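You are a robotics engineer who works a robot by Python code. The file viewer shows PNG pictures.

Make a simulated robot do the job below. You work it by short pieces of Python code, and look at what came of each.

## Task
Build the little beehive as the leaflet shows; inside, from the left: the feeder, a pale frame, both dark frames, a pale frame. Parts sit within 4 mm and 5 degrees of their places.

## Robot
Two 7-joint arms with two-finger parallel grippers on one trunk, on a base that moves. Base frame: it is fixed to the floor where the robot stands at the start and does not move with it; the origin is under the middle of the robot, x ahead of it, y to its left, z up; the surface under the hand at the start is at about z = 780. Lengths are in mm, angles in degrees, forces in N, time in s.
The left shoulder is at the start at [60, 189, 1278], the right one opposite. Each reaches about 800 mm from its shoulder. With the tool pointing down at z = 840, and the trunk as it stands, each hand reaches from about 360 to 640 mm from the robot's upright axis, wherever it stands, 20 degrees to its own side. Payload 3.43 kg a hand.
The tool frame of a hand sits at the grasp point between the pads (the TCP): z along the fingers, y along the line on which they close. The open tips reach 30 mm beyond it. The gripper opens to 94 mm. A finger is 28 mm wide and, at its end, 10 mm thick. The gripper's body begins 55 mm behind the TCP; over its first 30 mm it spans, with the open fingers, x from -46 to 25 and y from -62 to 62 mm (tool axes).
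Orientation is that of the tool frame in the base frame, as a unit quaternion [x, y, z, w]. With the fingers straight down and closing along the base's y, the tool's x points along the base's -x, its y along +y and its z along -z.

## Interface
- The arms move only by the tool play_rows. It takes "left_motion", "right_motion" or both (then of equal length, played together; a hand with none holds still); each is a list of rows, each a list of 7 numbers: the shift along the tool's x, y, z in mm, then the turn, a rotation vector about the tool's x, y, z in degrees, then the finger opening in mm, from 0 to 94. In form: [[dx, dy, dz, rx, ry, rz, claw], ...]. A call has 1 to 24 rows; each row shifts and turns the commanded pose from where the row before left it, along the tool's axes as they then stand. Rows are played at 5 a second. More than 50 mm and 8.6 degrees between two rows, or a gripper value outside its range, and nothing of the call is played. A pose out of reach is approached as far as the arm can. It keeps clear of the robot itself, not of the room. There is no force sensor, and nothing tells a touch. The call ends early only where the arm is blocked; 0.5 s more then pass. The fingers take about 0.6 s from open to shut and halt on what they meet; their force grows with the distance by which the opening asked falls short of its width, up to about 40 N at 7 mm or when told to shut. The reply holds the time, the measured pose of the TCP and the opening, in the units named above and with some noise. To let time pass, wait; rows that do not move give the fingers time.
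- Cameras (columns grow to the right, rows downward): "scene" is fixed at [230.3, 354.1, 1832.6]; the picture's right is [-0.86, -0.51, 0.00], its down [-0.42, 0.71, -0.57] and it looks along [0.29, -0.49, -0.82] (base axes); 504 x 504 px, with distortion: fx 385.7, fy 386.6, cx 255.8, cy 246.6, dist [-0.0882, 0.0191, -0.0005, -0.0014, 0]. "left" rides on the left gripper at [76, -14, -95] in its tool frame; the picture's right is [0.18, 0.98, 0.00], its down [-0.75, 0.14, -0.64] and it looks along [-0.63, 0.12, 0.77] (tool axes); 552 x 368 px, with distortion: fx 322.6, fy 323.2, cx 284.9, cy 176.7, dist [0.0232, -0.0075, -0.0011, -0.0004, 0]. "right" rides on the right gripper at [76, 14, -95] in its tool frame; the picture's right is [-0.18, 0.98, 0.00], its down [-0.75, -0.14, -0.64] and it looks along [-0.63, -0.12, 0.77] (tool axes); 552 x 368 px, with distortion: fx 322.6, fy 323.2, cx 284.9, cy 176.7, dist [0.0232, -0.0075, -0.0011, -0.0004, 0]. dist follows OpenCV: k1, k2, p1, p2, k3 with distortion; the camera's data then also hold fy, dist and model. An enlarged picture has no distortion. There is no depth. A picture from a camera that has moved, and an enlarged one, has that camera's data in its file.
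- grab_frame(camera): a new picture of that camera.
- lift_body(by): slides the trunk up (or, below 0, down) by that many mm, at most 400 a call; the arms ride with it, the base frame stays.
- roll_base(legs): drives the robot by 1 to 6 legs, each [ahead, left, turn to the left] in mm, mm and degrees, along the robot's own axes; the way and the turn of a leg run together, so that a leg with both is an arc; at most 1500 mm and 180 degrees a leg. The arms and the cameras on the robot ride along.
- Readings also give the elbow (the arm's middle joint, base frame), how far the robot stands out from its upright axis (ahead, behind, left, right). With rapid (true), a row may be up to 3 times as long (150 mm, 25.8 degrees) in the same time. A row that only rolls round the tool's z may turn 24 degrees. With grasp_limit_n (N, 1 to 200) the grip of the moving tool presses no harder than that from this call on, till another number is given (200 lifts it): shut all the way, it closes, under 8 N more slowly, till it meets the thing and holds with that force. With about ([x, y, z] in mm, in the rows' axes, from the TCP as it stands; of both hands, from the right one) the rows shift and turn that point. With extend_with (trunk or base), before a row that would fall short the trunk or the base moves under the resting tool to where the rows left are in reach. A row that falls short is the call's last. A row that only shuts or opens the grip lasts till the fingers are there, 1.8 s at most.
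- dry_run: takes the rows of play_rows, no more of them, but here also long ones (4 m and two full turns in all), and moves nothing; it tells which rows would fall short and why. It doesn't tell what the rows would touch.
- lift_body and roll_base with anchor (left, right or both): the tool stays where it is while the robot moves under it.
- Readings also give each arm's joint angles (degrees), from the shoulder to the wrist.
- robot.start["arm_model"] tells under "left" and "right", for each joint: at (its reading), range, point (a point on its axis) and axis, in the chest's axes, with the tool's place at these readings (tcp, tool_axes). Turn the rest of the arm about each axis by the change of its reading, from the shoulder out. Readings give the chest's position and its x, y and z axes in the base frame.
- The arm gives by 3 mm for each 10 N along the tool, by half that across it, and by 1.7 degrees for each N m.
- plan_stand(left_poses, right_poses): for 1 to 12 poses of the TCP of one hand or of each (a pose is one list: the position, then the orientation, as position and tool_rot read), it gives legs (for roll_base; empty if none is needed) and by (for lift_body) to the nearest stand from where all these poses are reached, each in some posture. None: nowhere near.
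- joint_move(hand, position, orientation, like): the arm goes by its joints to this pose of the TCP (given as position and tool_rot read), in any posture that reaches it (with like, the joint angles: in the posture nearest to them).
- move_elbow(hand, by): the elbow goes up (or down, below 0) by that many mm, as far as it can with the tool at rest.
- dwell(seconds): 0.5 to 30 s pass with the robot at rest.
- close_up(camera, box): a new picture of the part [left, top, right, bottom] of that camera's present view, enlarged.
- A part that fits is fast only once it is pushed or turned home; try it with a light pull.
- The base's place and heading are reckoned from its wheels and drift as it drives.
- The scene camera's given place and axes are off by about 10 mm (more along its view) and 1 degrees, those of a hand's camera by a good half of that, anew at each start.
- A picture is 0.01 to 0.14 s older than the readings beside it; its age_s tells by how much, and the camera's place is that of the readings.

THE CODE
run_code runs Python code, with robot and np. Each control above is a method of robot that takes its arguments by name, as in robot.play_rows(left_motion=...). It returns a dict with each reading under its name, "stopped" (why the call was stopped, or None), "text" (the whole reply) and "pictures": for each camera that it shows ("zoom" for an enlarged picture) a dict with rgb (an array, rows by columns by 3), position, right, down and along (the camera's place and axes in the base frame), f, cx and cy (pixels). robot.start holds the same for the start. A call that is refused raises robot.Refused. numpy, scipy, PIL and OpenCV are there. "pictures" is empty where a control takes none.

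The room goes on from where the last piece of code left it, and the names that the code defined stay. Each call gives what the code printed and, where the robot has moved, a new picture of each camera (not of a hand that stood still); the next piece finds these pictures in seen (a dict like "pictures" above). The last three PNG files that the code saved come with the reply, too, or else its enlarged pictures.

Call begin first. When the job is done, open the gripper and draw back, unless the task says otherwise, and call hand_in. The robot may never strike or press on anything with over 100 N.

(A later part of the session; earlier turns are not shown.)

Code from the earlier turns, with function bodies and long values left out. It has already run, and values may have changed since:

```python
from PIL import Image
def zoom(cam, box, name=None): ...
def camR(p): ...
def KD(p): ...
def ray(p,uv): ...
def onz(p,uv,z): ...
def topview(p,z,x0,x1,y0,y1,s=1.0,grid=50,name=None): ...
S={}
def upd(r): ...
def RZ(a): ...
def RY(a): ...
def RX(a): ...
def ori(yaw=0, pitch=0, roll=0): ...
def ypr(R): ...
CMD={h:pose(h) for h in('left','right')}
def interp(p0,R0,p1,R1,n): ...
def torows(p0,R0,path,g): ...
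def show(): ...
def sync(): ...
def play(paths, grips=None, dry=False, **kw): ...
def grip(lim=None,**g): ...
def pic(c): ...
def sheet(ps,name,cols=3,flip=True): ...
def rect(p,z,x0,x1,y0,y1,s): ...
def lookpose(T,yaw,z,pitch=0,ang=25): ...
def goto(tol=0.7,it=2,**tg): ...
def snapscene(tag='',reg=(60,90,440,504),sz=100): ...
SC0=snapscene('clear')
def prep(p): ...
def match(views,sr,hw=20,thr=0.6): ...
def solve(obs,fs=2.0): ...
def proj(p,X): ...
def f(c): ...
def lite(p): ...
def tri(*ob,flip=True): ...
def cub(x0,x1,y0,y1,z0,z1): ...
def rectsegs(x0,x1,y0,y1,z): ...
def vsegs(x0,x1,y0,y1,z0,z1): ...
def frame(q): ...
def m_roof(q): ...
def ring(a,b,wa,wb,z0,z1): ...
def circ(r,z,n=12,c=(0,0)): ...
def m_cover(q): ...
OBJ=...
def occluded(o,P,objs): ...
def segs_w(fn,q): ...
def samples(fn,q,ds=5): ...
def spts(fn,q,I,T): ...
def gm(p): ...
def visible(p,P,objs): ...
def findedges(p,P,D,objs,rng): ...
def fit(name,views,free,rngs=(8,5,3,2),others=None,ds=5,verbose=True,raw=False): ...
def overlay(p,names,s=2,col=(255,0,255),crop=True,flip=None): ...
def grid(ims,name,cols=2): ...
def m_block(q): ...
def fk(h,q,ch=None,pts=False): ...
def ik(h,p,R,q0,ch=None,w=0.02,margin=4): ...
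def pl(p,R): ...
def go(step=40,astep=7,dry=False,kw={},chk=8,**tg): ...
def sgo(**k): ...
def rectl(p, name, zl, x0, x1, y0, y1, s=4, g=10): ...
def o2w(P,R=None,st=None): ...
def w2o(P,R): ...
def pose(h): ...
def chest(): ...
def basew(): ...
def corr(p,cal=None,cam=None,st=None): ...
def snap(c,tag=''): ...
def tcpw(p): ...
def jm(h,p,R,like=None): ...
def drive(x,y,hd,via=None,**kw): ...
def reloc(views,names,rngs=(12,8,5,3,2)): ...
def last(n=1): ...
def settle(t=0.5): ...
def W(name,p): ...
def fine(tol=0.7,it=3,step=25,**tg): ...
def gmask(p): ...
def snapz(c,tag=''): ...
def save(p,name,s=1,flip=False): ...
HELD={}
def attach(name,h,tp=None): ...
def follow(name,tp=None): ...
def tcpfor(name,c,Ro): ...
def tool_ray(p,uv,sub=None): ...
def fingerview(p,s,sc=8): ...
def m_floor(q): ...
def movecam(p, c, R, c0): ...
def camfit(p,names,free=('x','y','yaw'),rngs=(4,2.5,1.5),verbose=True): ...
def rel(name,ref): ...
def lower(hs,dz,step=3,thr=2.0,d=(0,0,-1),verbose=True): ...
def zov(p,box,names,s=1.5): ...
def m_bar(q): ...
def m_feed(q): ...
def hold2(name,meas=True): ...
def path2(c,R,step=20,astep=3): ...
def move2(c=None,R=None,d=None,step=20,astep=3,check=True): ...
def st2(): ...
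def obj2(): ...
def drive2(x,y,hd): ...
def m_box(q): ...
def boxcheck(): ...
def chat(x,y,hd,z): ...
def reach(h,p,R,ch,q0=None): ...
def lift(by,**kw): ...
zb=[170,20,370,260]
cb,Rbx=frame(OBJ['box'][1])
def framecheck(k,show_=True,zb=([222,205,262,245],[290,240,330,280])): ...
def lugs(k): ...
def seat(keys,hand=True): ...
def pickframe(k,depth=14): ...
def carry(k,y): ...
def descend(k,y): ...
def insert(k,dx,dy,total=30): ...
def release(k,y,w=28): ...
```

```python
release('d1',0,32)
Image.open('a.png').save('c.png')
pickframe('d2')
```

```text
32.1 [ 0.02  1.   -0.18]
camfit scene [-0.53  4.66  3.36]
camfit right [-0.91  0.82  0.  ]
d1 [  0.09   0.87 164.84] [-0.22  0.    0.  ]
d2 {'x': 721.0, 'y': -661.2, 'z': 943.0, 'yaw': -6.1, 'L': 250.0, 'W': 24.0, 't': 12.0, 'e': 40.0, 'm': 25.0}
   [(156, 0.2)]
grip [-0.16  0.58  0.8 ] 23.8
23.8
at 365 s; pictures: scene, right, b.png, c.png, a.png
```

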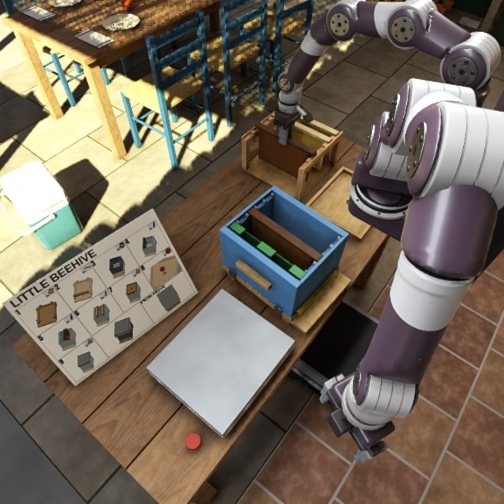

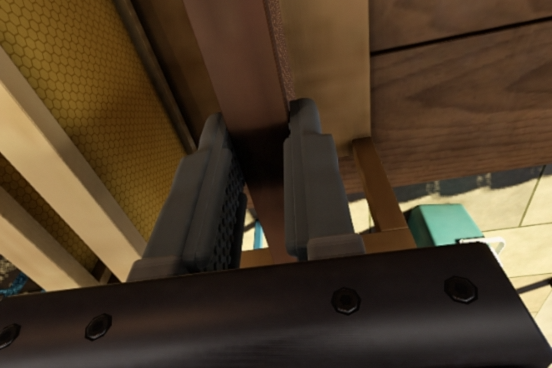

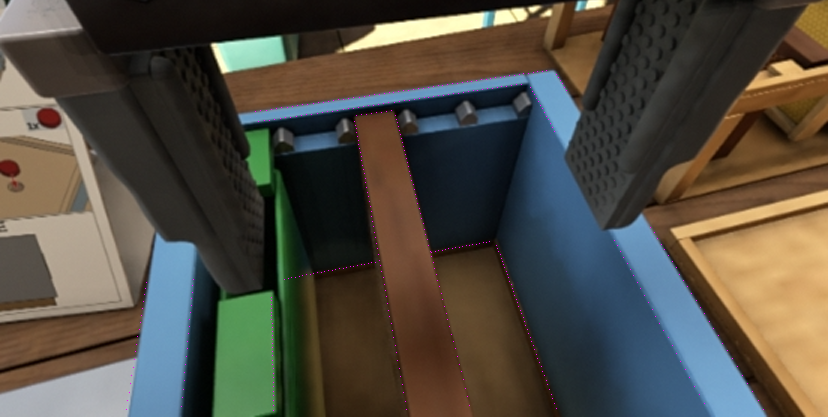

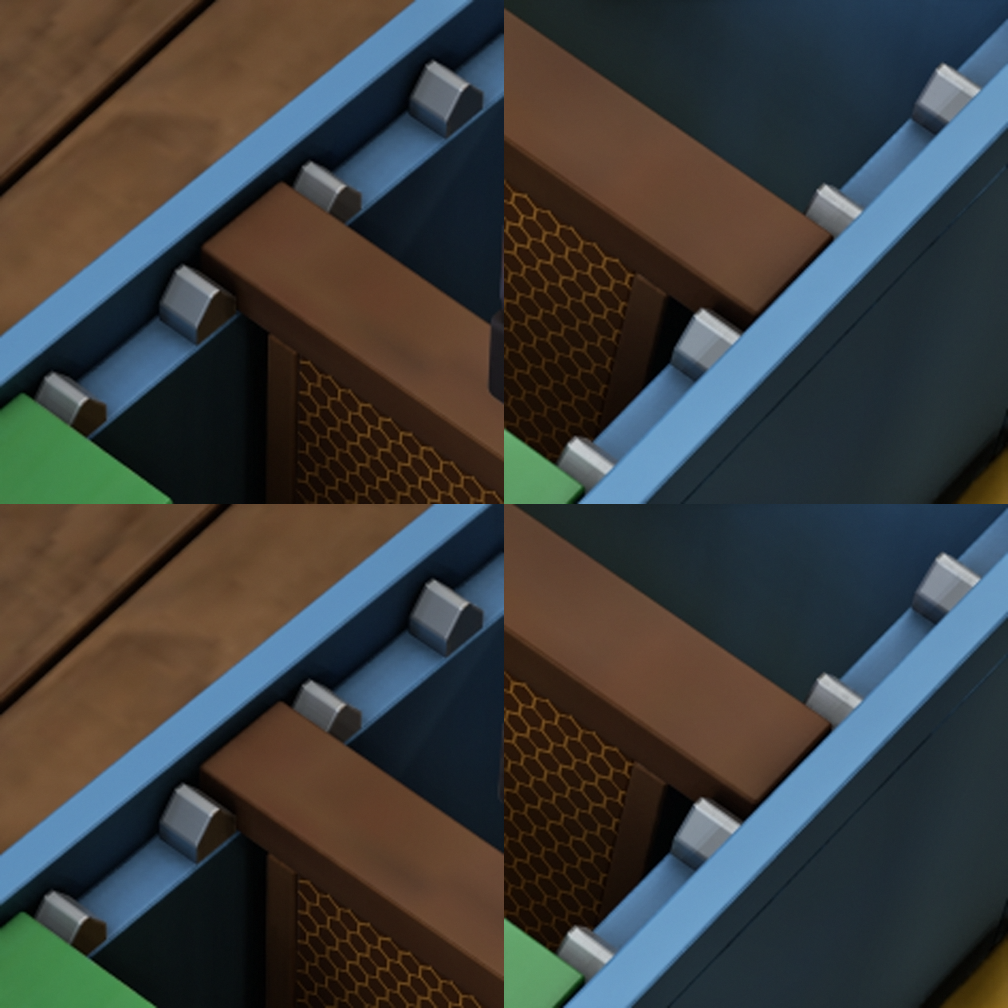

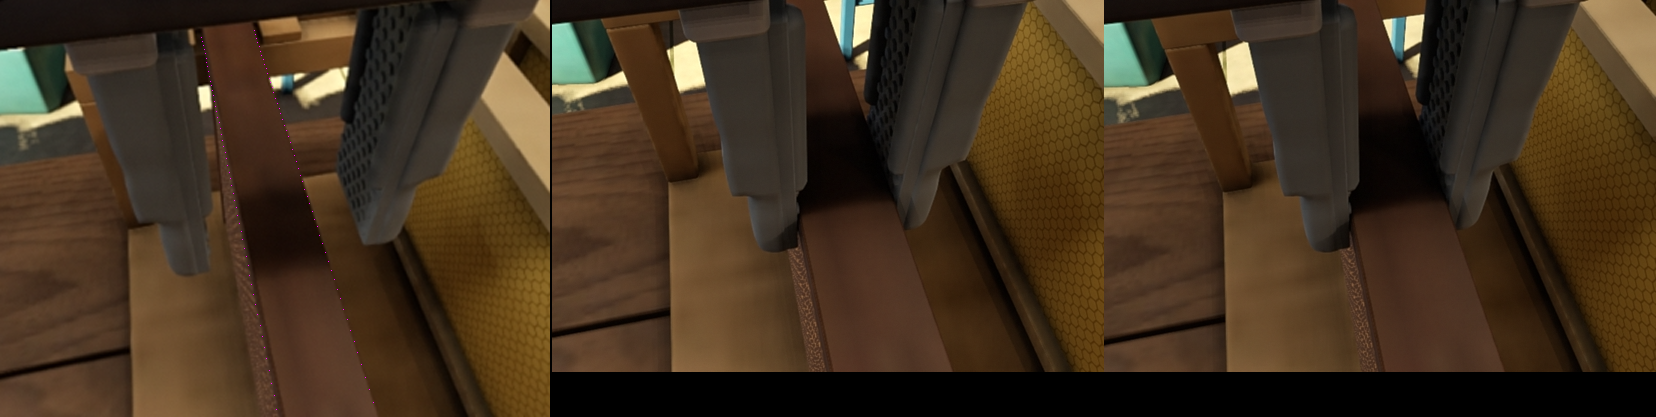

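```python
carry('d2',-37); r=descend('d2',-37)
```

```text
above [ -1.07 -37.37 335.43] [-0.29 -0.1   0.02]
kin [  1.87 -35.89 190.22] [ 0.28  0.   -0.11]
camfit scene [-0.88  4.42  3.24]
camfit right [-1.04  0.3   0.  ]
hand [  1.89 -36.02 190.22] [-0.49  0.   -0.11]
scene [  2.35 -36.9  190.22] [-0.32  0.   -0.11]
both [  1.84 -35.25 192.57] [-0.33  0.   -0.11]
at 380 s; pictures: scene, right, b.png, a.png
```

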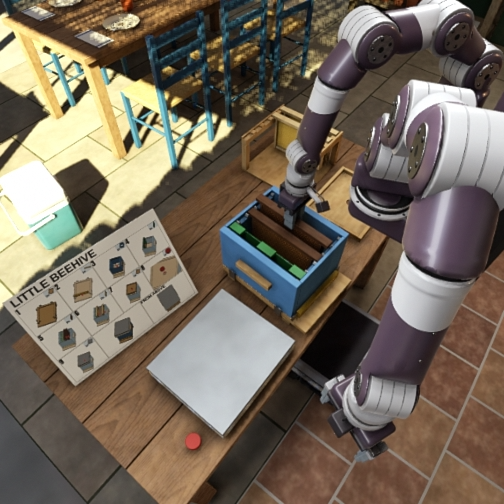

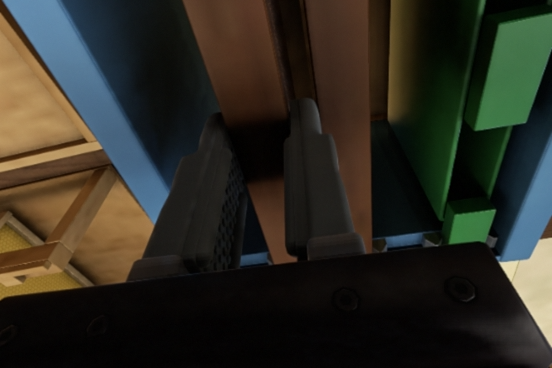

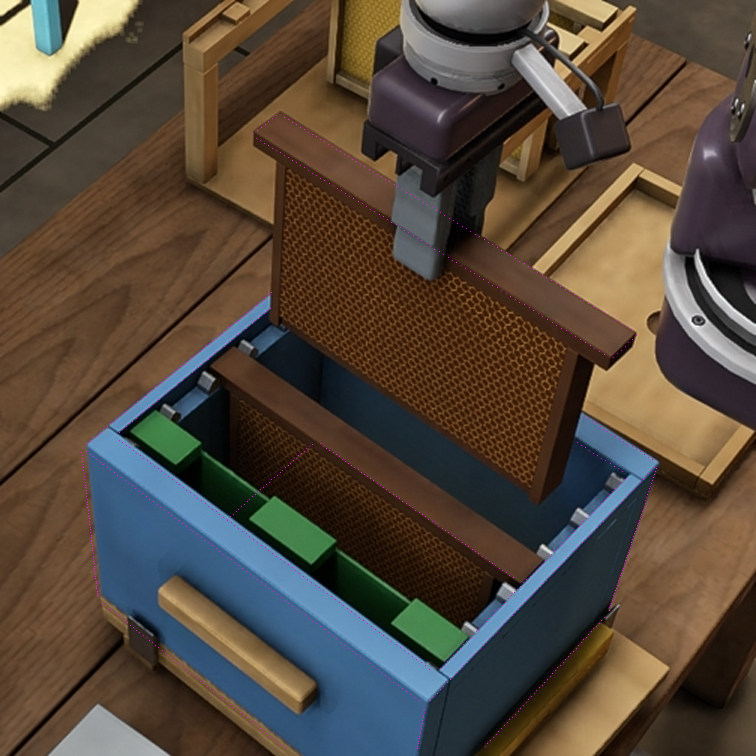

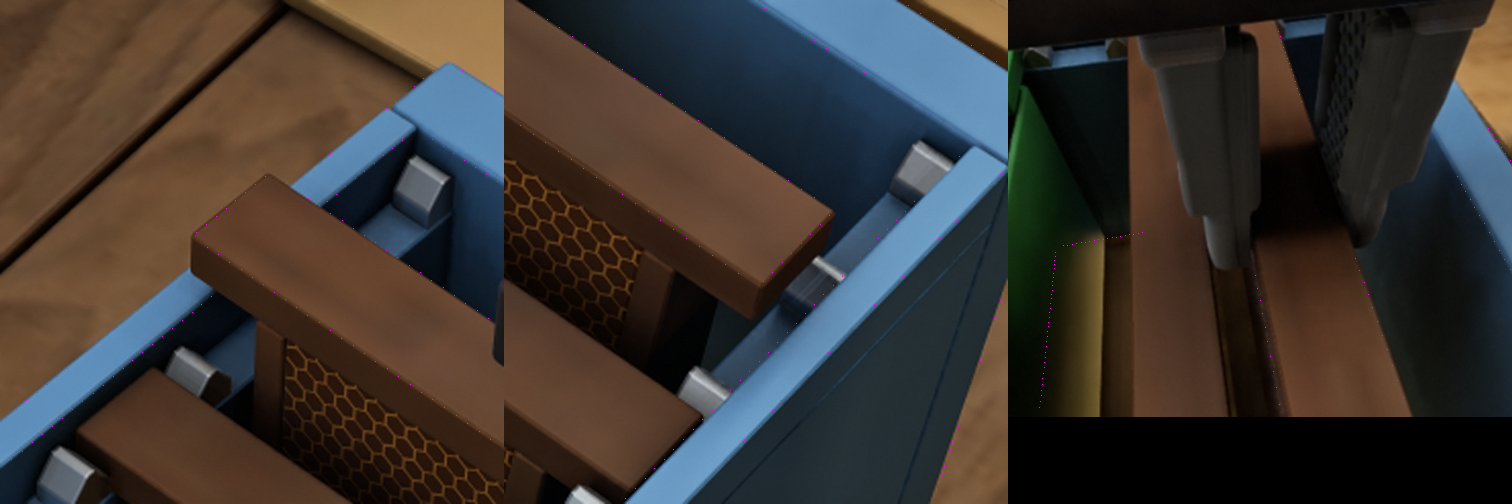

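```python
insert('d2',-1.7,-0.6)
```

```text
[ -2.   -37.48 183.22] [ 0.28  0.   -0.11]
[ -0.77 -37.54 176.32] [ 0.28  0.   -0.11] [ 0.94 -0.07 -1.67]
3.8 ('r', array([ 495.9, -301.9, 1013.3]), array([-1.1, -0.1, -0.7]), array([-0.1,  0. ,  0.3]))
7.5 ('r', array([ 495.3, -301.9, 1010.1]), array([-1.7, -0.1, -0.1]), array([-0.1,  0.1,  0.3]))
11.2 ('r', array([ 495.2, -301.1, 1006.3]), array([-1.7,  0.7, -0.2]), array([-0.2,  0. ,  0.3]))
15.0 ('r', array([ 496.8, -301. , 1005.4]), array([-0.1,  0.8,  2.7]), array([-0.1,  0.1,  0.4]))
contact
[ -1.05 -36.78 164.02] [ 0.39  0.12 -0.12]
at 384 s; pictures: scene, right, a.png
```

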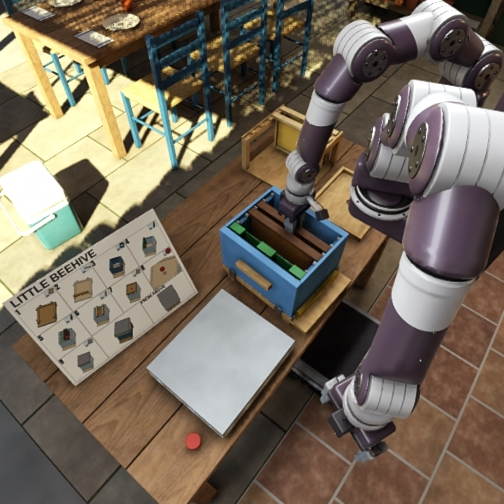

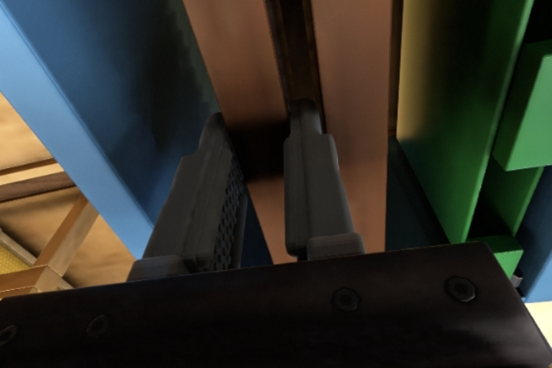

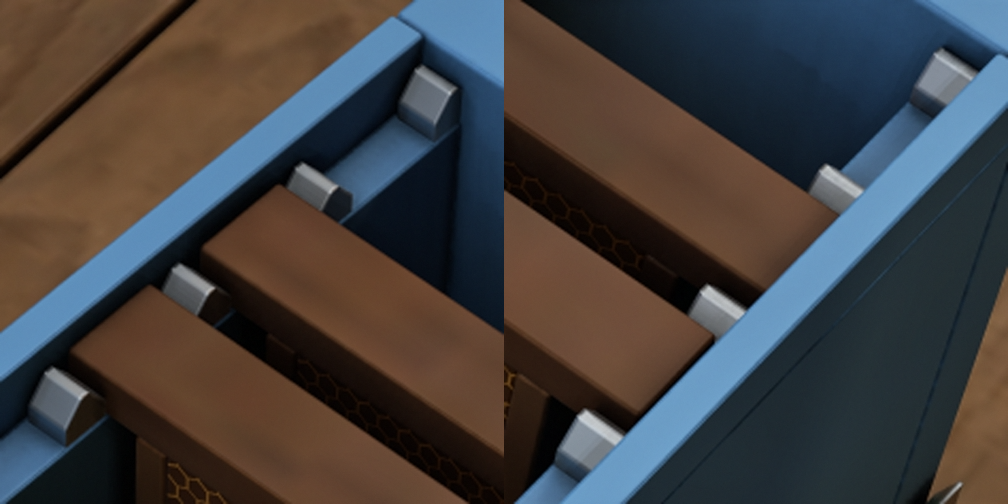

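```python
release('d2',-36.7,27.5)
Image.open('a.png').save('c.png')
pickframe('p1',depth=11)
```

```text
27.5 [ 0.42  0.62 -0.17]
camfit scene [-1.51  2.46  3.27]
camfit right [ 1.53 -1.4   0.  ]
d2 [  0.28 -37.1  163.66] [-0.17  0.    0.  ]
p1 {'x': 709.5, 'y': -764.7, 'z': 943.0, 'yaw': -6.1, 'L': 250.0, 'W': 24.0, 't': 12.0, 'e': 40.0, 'm': 25.0}
   [(161, 0.4)]
grip [-0.29 -1.19  0.1 ] 23.2
23.1
at 403 s; pictures: scene, right, b.png, c.png, a.png
```

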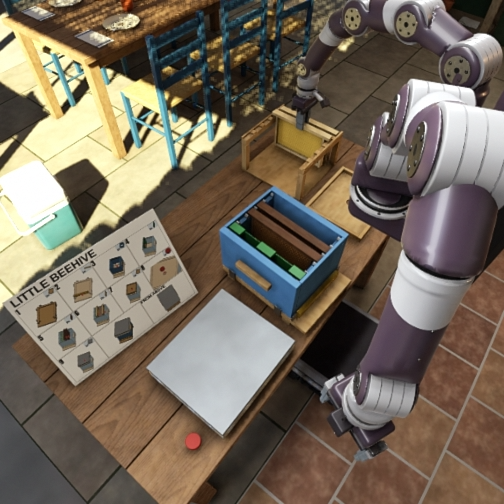

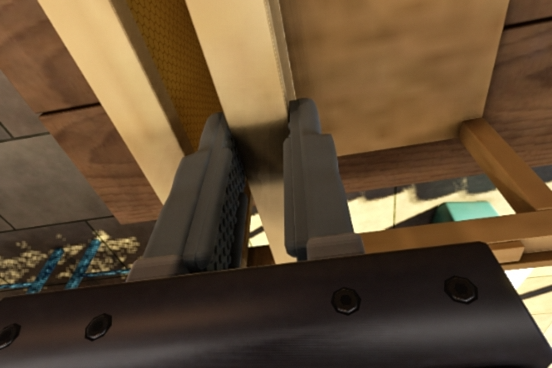

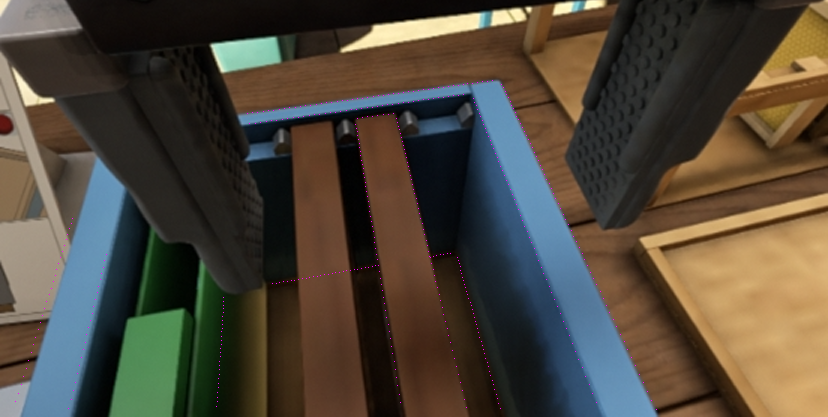

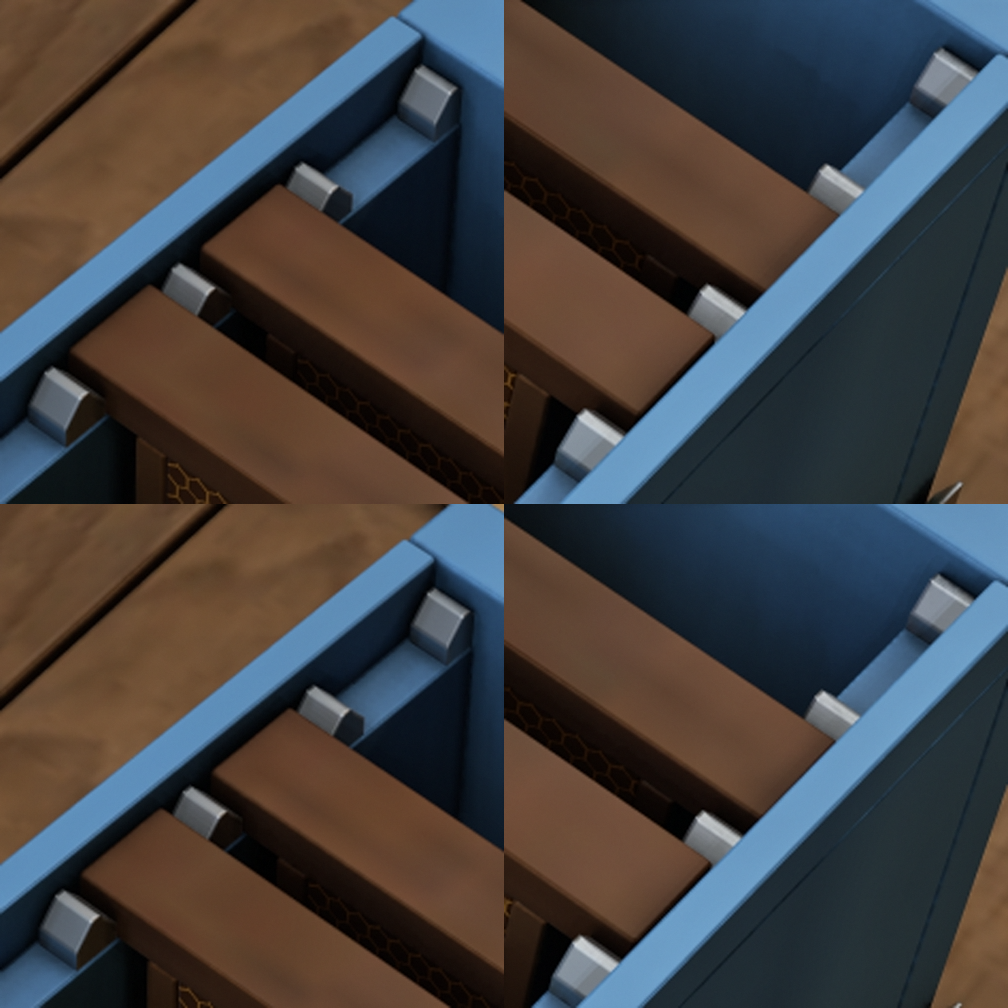

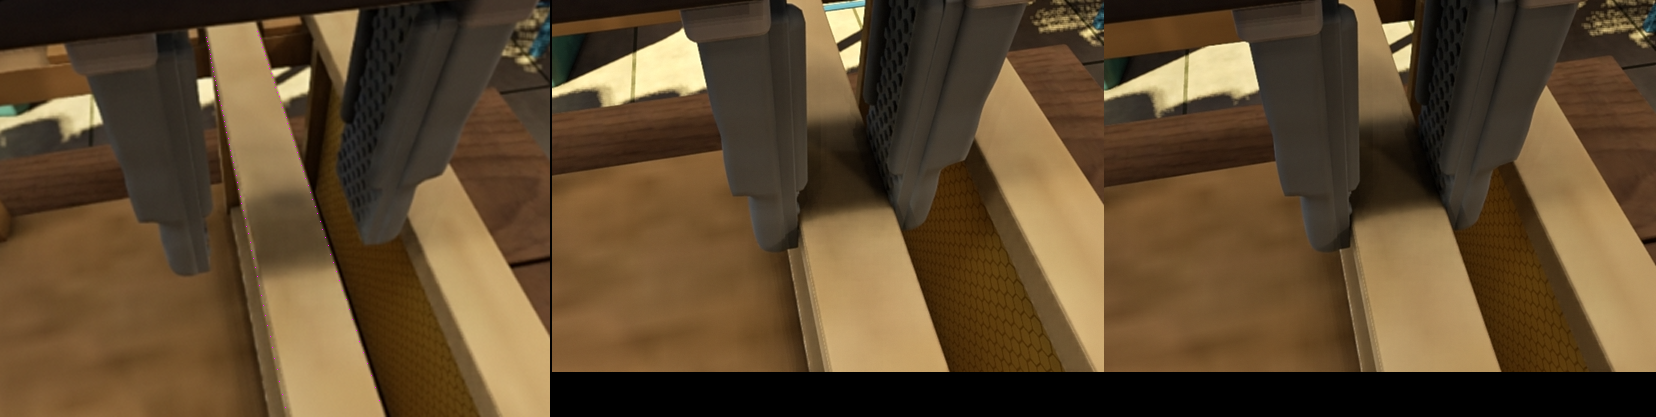

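```python
carry('p1',37)
```

```text
above [ -2.65  35.   337.62] [0.25 0.13 0.22]
at 416 s; pictures: scene, right, b.png
```

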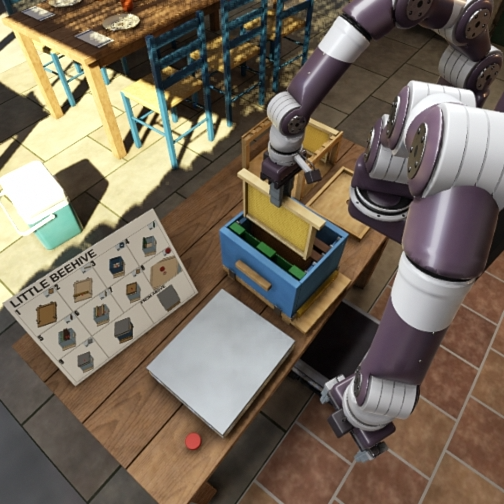

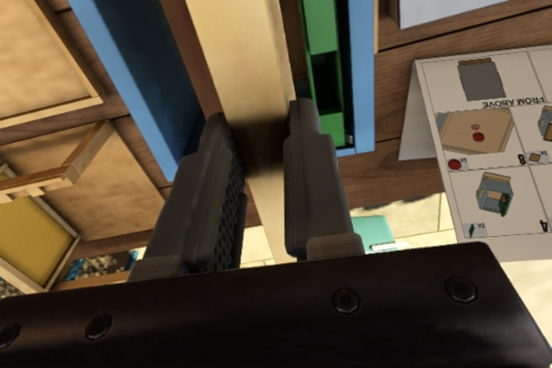

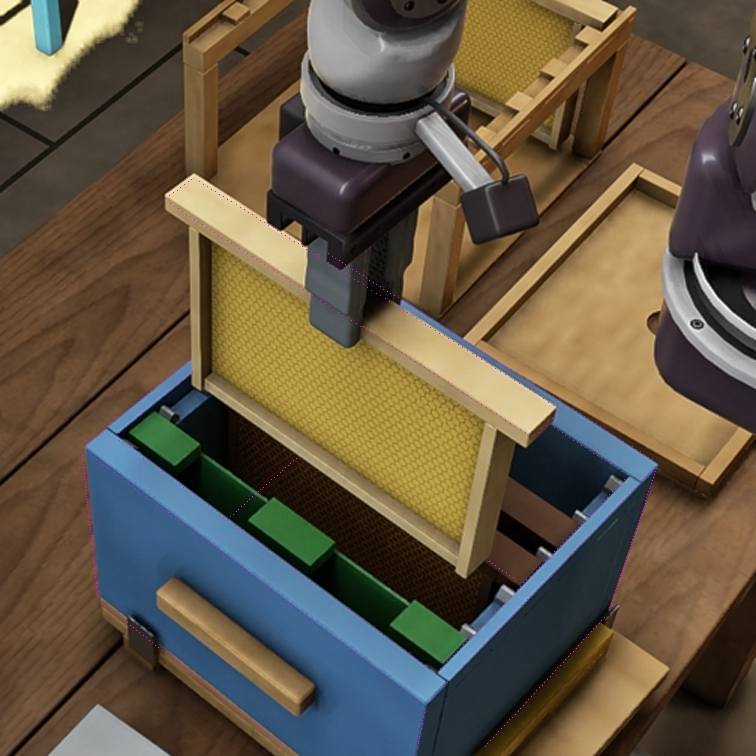

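```python
r=descend('p1',37)
```

```text
kin [  3.21  35.74 191.92] [-0.44  0.09 -0.12]
camfit scene [-1.45  2.65  3.61]
camfit right [-0.76  1.03  0.  ]
hand [  3.1   36.37 191.92] [-1.12  0.09 -0.12]
scene [  5.1   35.67 191.92] [-0.7   0.09 -0.12]
both [  4.14  37.05 194.18] [-0.73  0.09 -0.12]
at 420 s; pictures: scene, right, a.png
```

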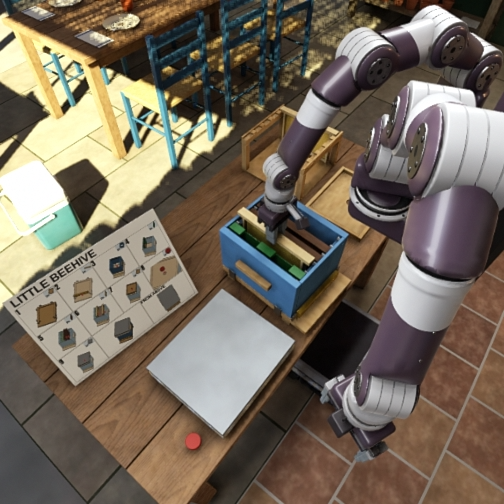

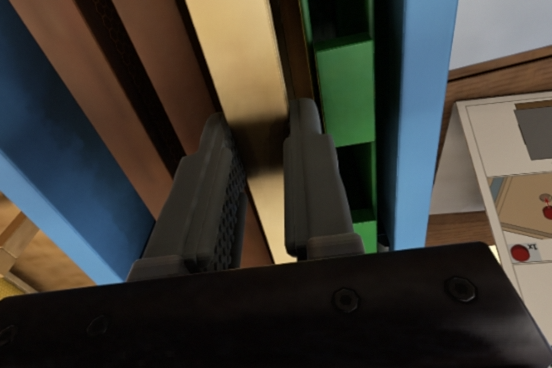

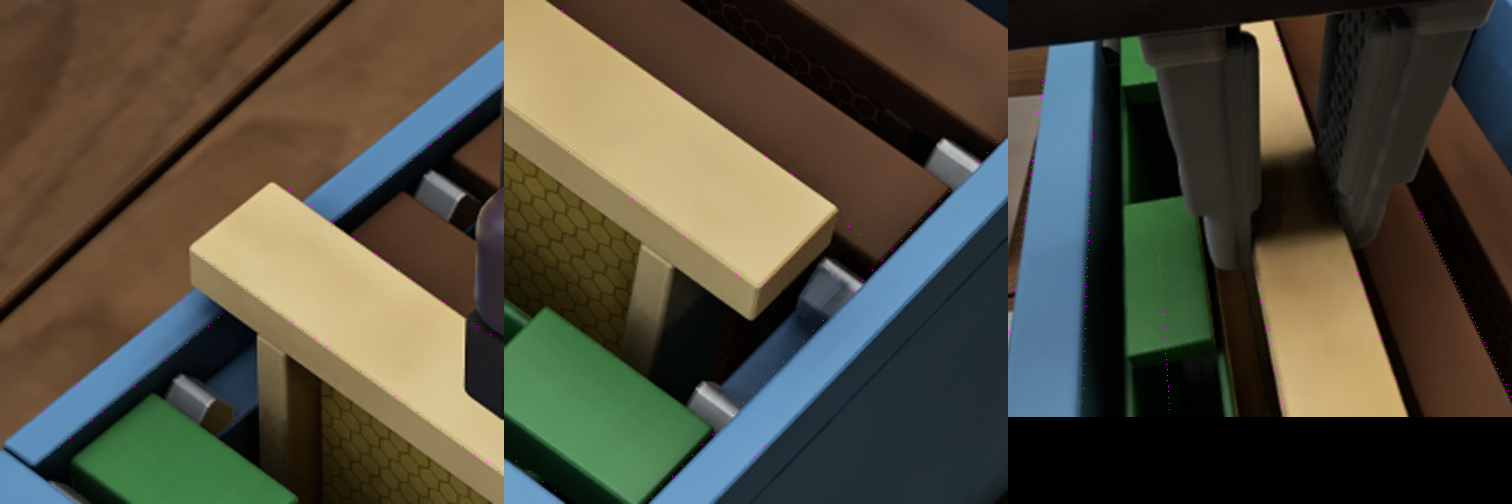

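```python
attach('p1','right')
go(right=(CMD['right'][0]+Rbx.apply([-3.5,0.3,0]),RZ(0.5)*CMD['right'][1])); settle(); follow('p1'); r=rel('p1','box'); print(r)
insert('p1',-0.6*r[0][0],0.6*(37.2-r[0][1]))
```

```text
(array([ -0.14,  38.39, 193.48]), array([-0.05,  0.22, -0.02]))
[ -0.38  37.15 185.98] [-0.16  0.08 -0.23]
[  0.05  37.25 181.9 ] [-0.16 -0.7  -0.04] [ 2.19 -1.04  1.62]
high
at 423 s; pictures: scene, right, a.png
```

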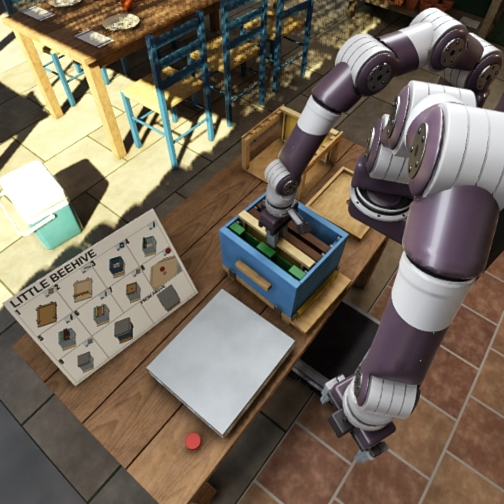

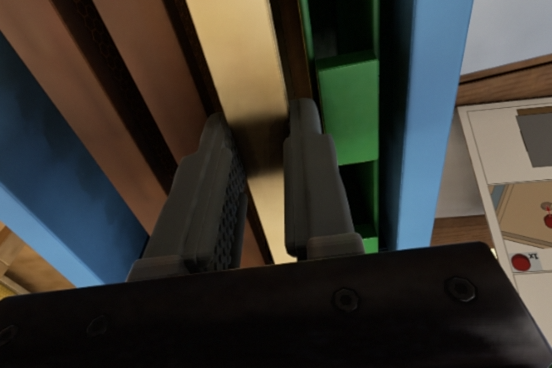

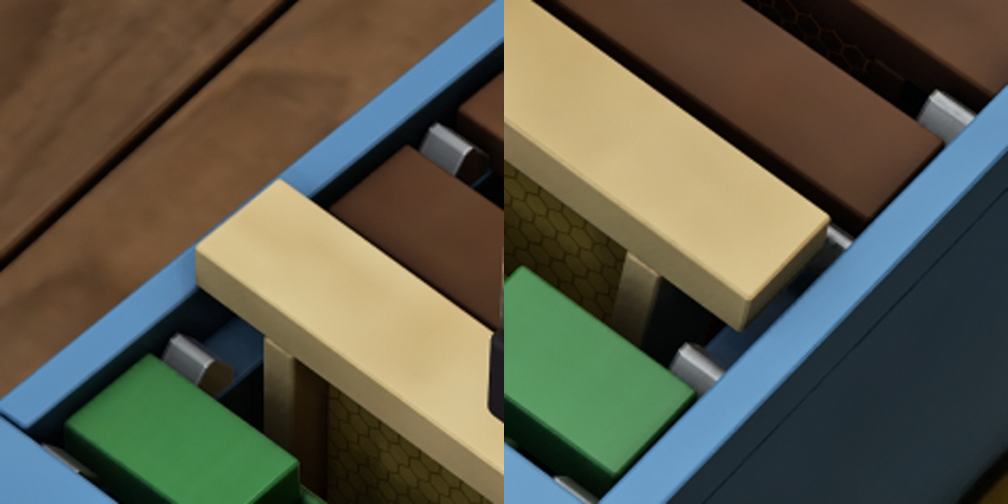

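```python
go(right=(CMD['right'][0]+Rbx.apply([-1.2,0,1.5]),None)); follow('p1'); print(*rel('p1','box'))
go(right=(CMD['right'][0]+Rbx.apply([0,0,-6]),None),step=3); follow('p1'); print(*rel('p1','box'),pose('right')[0]-CMD['right'][0])
if rel('p1','box')[0][2]<179:
    ok=lower(['right'],12,3,thr=2.2); follow('p1'); print(*rel('p1','box'))
grid(lugs('p1'),'a.png')
```

```text
[ -0.41  37.15 180.68] [-0.05  0.2  -0.25]
[ -0.99  37.65 174.78] [-0.05  0.08 -0.23] [ 2.66 -0.66 -0.98]
3.0 ('r', array([ 510.2, -228.7, 1014.2]), array([ 1.3, -0.1,  1. ]), array([-0.1,  0.1, -0.4]))
6.0 ('r', array([ 509.4, -229.9, 1009.8]), array([ 0.4, -1.3, -0.4]), array([-0.1,  0.1, -0.4]))
9.0 ('r', array([ 508.3, -228.9, 1008.7]), array([-0.6, -0.3,  1.5]), array([ 0. ,  0.6, -0.1]))
12.0 ('r', array([ 508.5, -229. , 1008.4]), array([-0.4, -0.4,  4.2]), array([ 0.3,  0.5, -0.3]))
contact
[ -1.45  37.29 166.98] [-0.05  0.59  0.18]
at 426 s; pictures: scene, right, a.png
```

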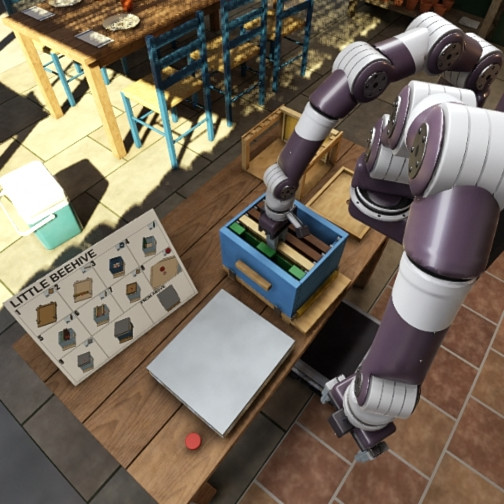

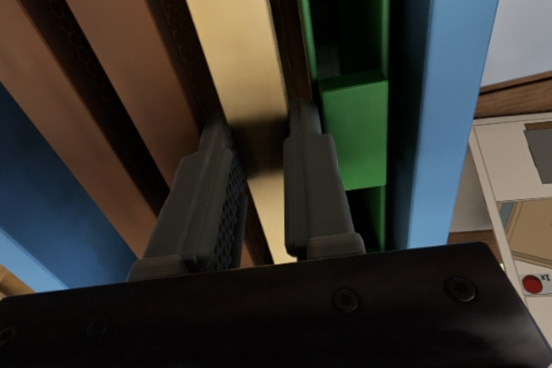

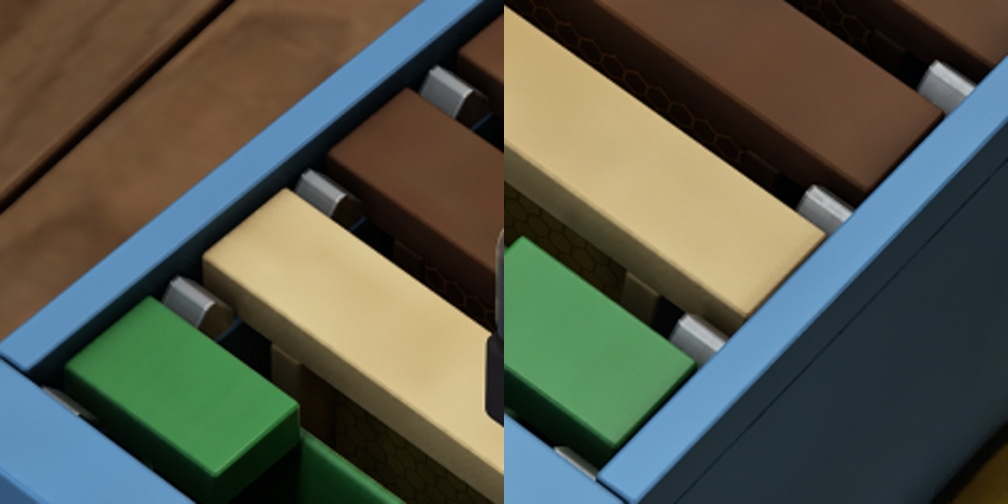

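```python
go(right=(CMD['right'][0]+[0,0,2.5],None))
release('p1',37.2,27)
Image.open('a.png').save('c.png')
pickframe('p2',depth=10)
```

```text
26.9 [ 1.38 -1.49  1.02]
camfit scene [-1.46  2.6   3.73]
camfit right [ 0.   -1.76  0.  ]
p1 [  0.41  36.28 164.84] [-0.14  0.    0.  ]
p2 {'x': 704.0, 'y': -816.4, 'z': 943.0, 'yaw': -6.3, 'L': 250.0, 'W': 24.0, 't': 12.0, 'e': 40.0, 'm': 25.0}
   [(149, 0.2)]
grip [-0.09 -0.3  -0.3 ] 23.2
23.2
at 449 s; pictures: scene, right, b.png, c.png, a.png
```

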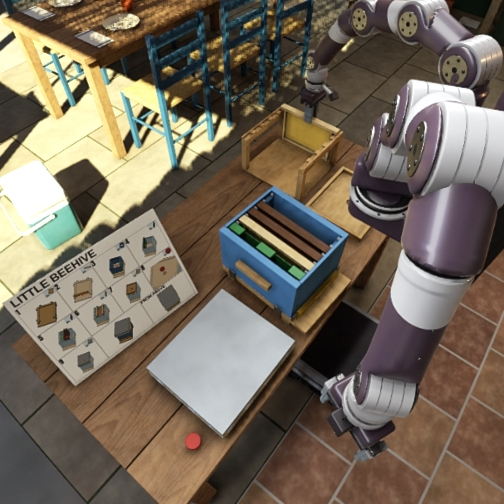

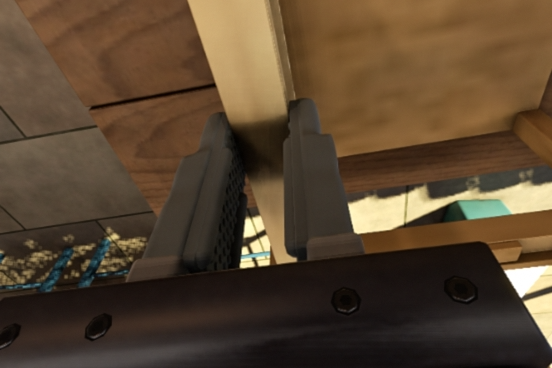

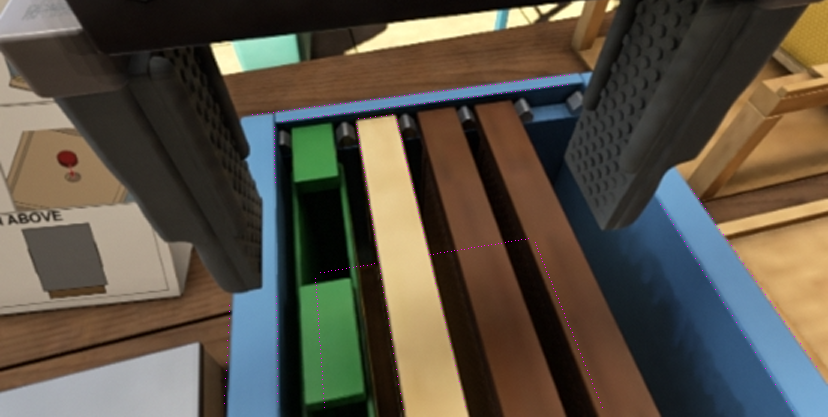

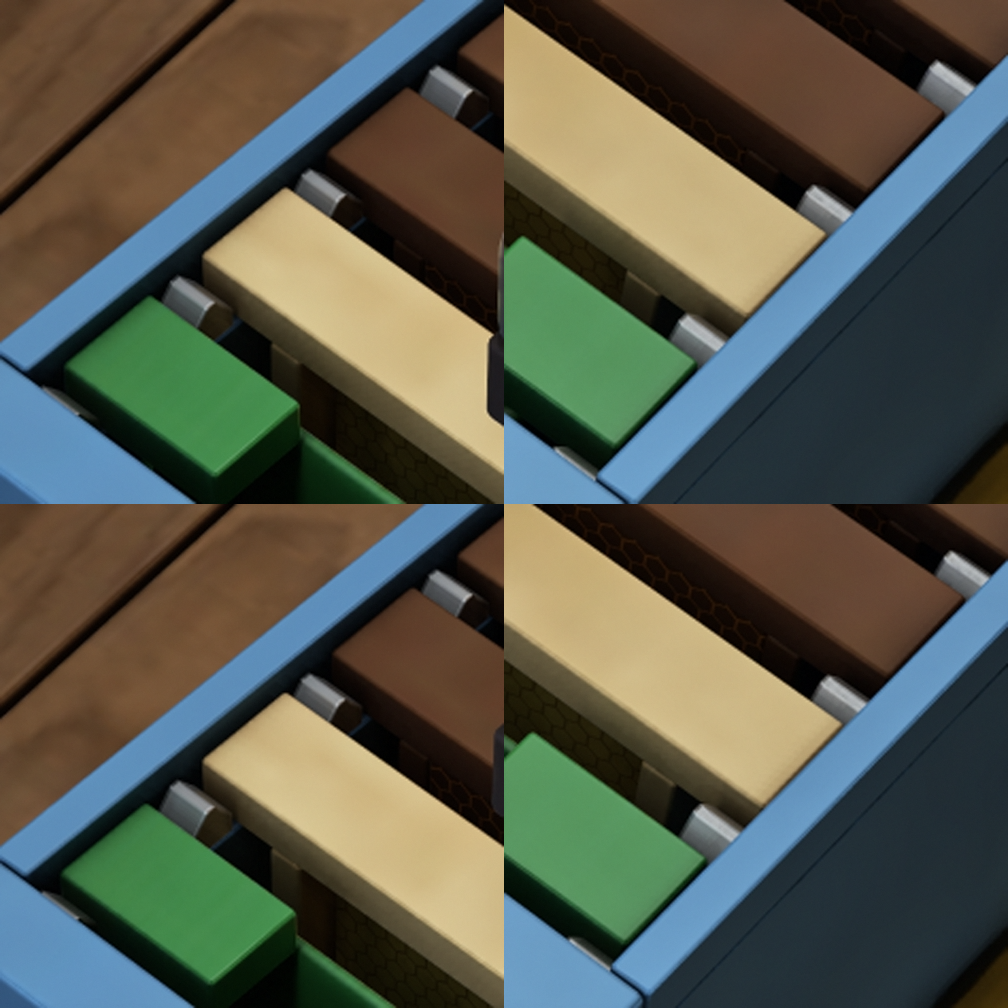

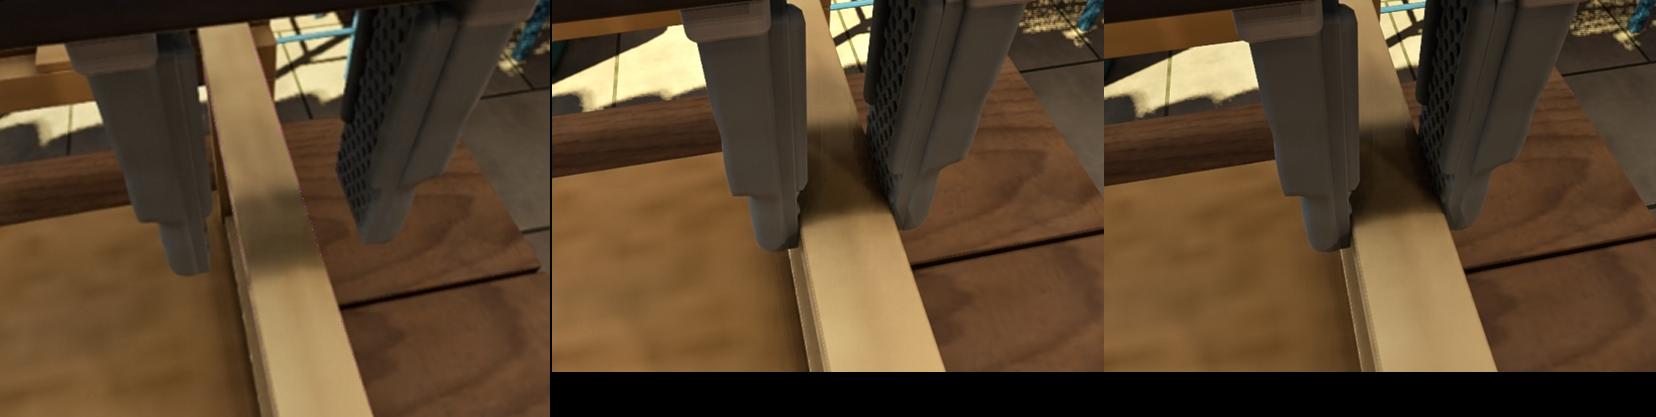

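```python
carry('p2',-72.5); r=descend('p2',-72.5)
```

```text
above [ -1.96 -72.95 336.42] [ 0.12  0.22 -0.02]
kin [  0.73 -73.33 191.22] [ 0.12 -0.2   0.37]
camfit scene [-1.16  2.37  3.08]
camfit right [ 1.54 -0.66  0.  ]
hand [  0.49 -71.96 191.22] [-0.29 -0.2   0.37]
scene [  3.68 -72.64 191.22] [-0.25 -0.2   0.37]
both [  3.11 -71.67 192.51] [-0.25 -0.2   0.37]
at 465 s; pictures: scene, right, b.png, a.png
```

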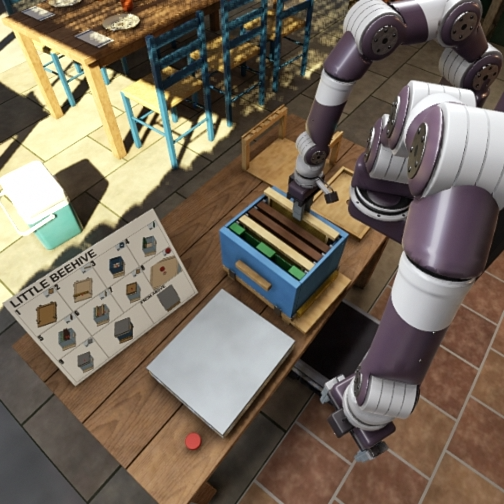

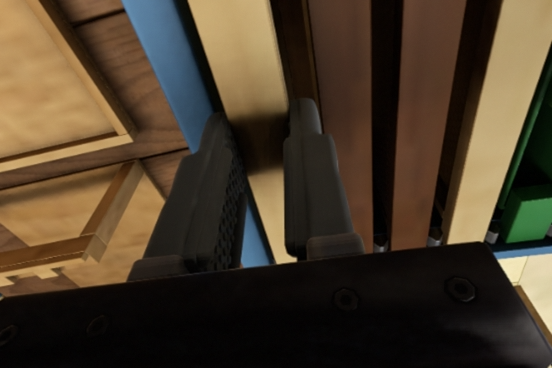

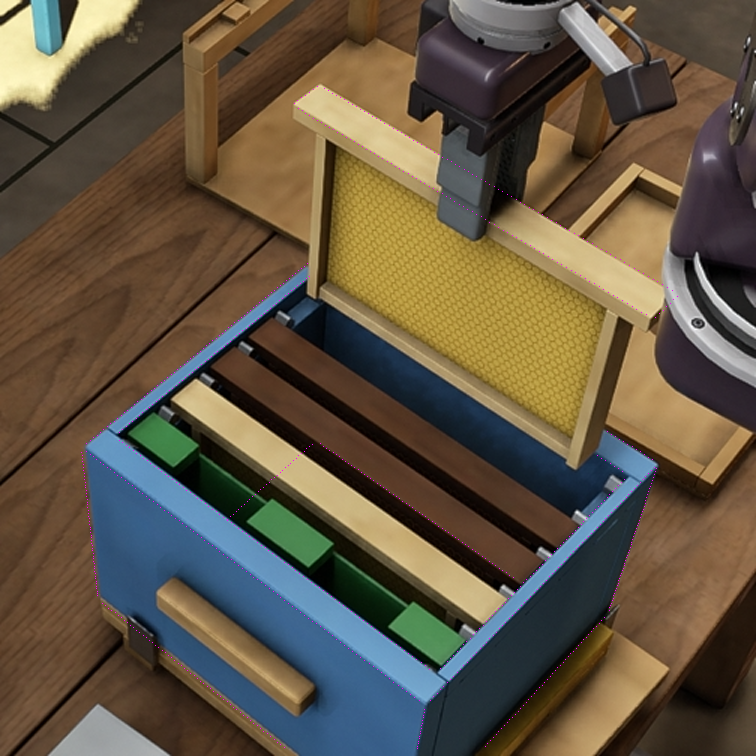

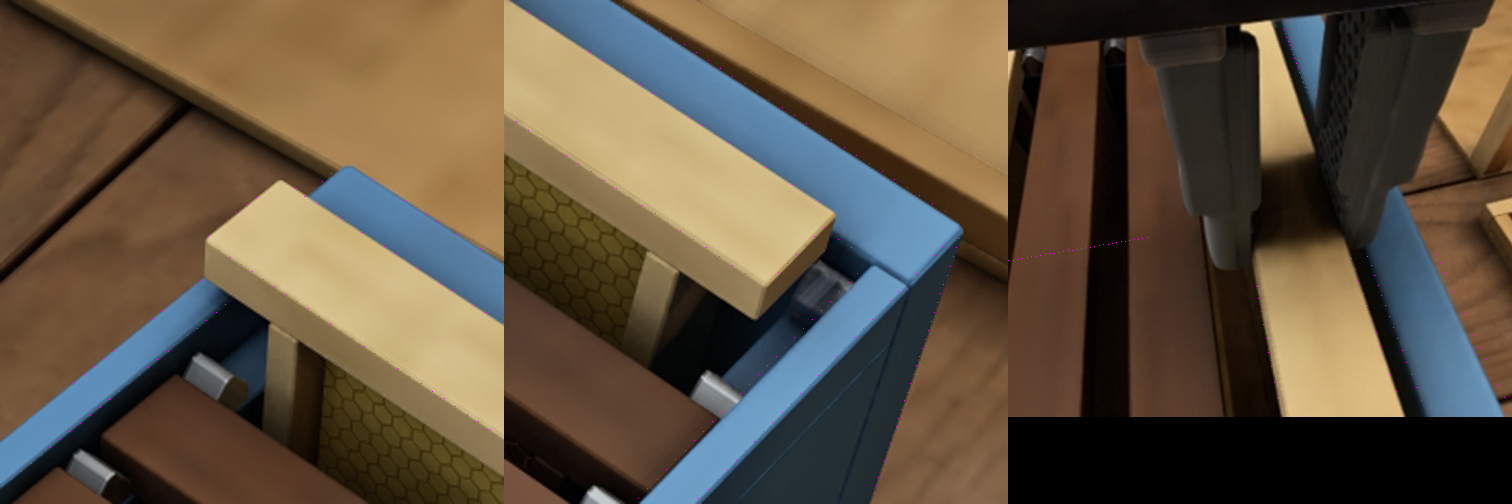

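```python
attach('p2','right')
go(right=(CMD['right'][0]+Rbx.apply([-2.7,-0.2,0]),None)); settle(); follow('p2'); r=rel('p2','box'); print(r)
insert('p2',0.6*(-0.7-r[0][0]),0.6*(-72-r[0][1]))
```

```text
(array([  1.29, -71.72, 193.31]), array([-0.25, -0.2 ,  0.37]))
[ -0.08 -74.27 185.4 ] [-0.25 -0.1   0.24]
[  0.49 -71.3  183.22] [-0.36 -0.58  0.06] [ 1.77 -0.43  3.92]
high
at 468 s; pictures: scene, right, a.png
```

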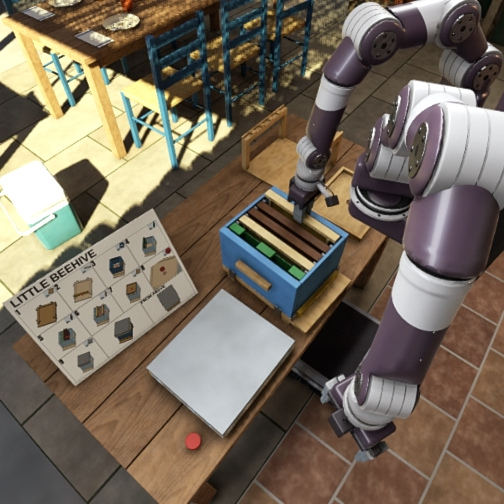

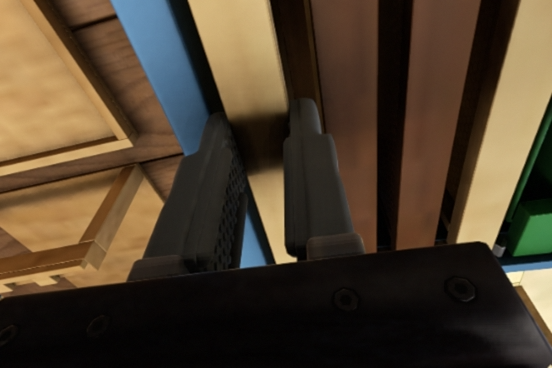

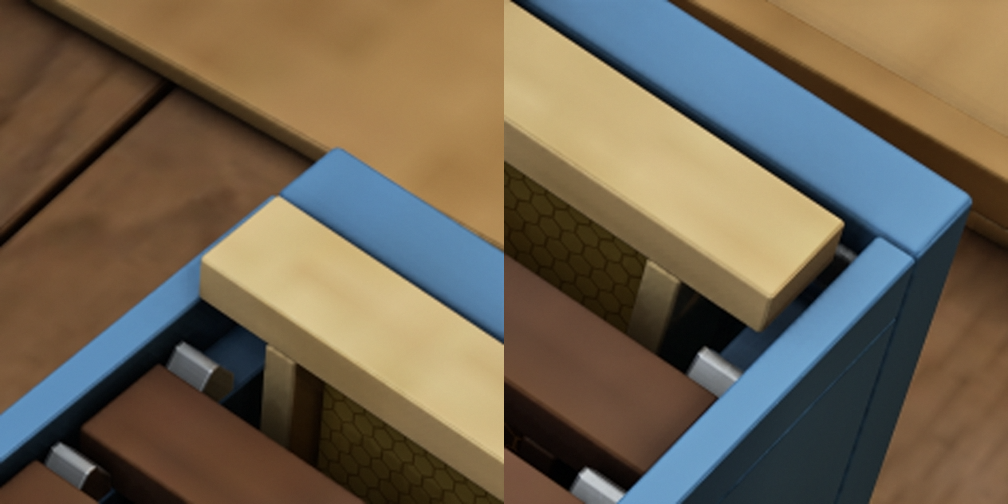

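```python
go(right=(CMD['right'][0]+Rbx.apply([-1.5,0,4]),None)); follow('p2'); print(*rel('p2','box'))
go(right=(CMD['right'][0]+Rbx.apply([0,0,-7]),None),step=3); follow('p2'); print(*rel('p2','box'),pose('right')[0]-CMD['right'][0])
if rel('p2','box')[0][2]<180:
    ok=lower(['right'],12,3,thr=2.0); follow('p2'); print(*rel('p2','box'))
grid(lugs('p2'),'a.png')
```

```text
[  1.09 -72.28 184.81] [-0.47 -0.6  -0.17]
SHORT right 8.8 0.8 time_s: 469.2
left_position: [170.9, 131.1, 1148.8]
left_tool_rot: [-0.488, 0.873, -0.001, 0.004]
left_grip_width: 94.0
left_joint angles: [114.6, 38.6, 15.0, 103.1, 0.9, 23.3, -50.3]
left_elbow: [212.3, -4.4, 1590.0]
right_position: [482.3, -344.1, 1027.3]
right_tool_rot: [0.101, 0.995, -0.007, 0.004]
right_grip_width: 23.3
right_joint angles: [-55.7, 46.3, 38.2, 84.9, -3.7, 11.1, 64.2]
right_elb
Traceback (most recent call last):
  File "code84", line 3, in <module>
    go(right=(CMD['right'][0]+Rbx.apply([0,0,-7]),None),step=3); follow('p2'); print(*rel('p2','box'),pose('right')[0]-CMD['right'][0])
    ~~^^^^^^^^^^^^^^^^^^^^^^^^^^^^^^^^^^^^^^^^^^^^^^^^^^^^^^^^^
  File "code22", line 15, in go
    print('SHORT',h,round(e,1),round(a,1),r['text'][:400]); sync(); raise RuntimeError('short')
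                                                                    ^^^^^^^^^^^^^^^^^^^^^^^^^^^
RuntimeError: short
at 469 s; pictures: scene
```

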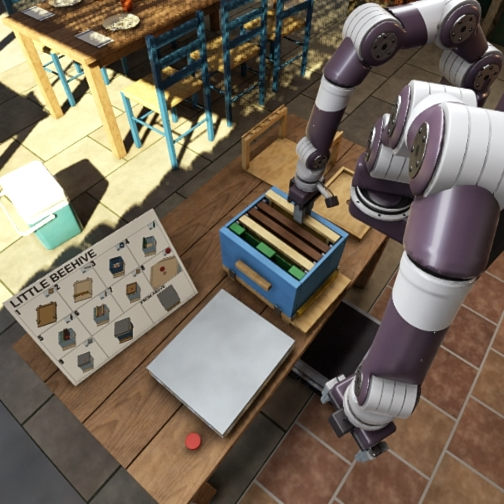

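```python
go(right=(CMD['right'][0]+[0,0,12],None),chk=15); settle(); sync(); follow('p2'); print(*rel('p2','box'))
r=framecheck('p2')
save(zoom('right',zb),'b.png',1.5,True)
```

```text
[ -1.68 -72.82 187.02] [-0.7  -0.45  0.17]
kin [ -1.68 -72.82 187.02] [-0.7  -0.45  0.17]
camfit scene [-1.07  2.12  2.69]
camfit right [ 1.28 -0.37  0.  ]
hand [ -1.65 -73.02 187.02] [-0.83 -0.45  0.17]
scene [ -1.85 -72.96 187.02] [-0.79 -0.45  0.17]
both [ -1.86 -72.95 187.05] [-0.79 -0.45  0.17]
at 470 s; pictures: scene, right, a.png, b.png
```

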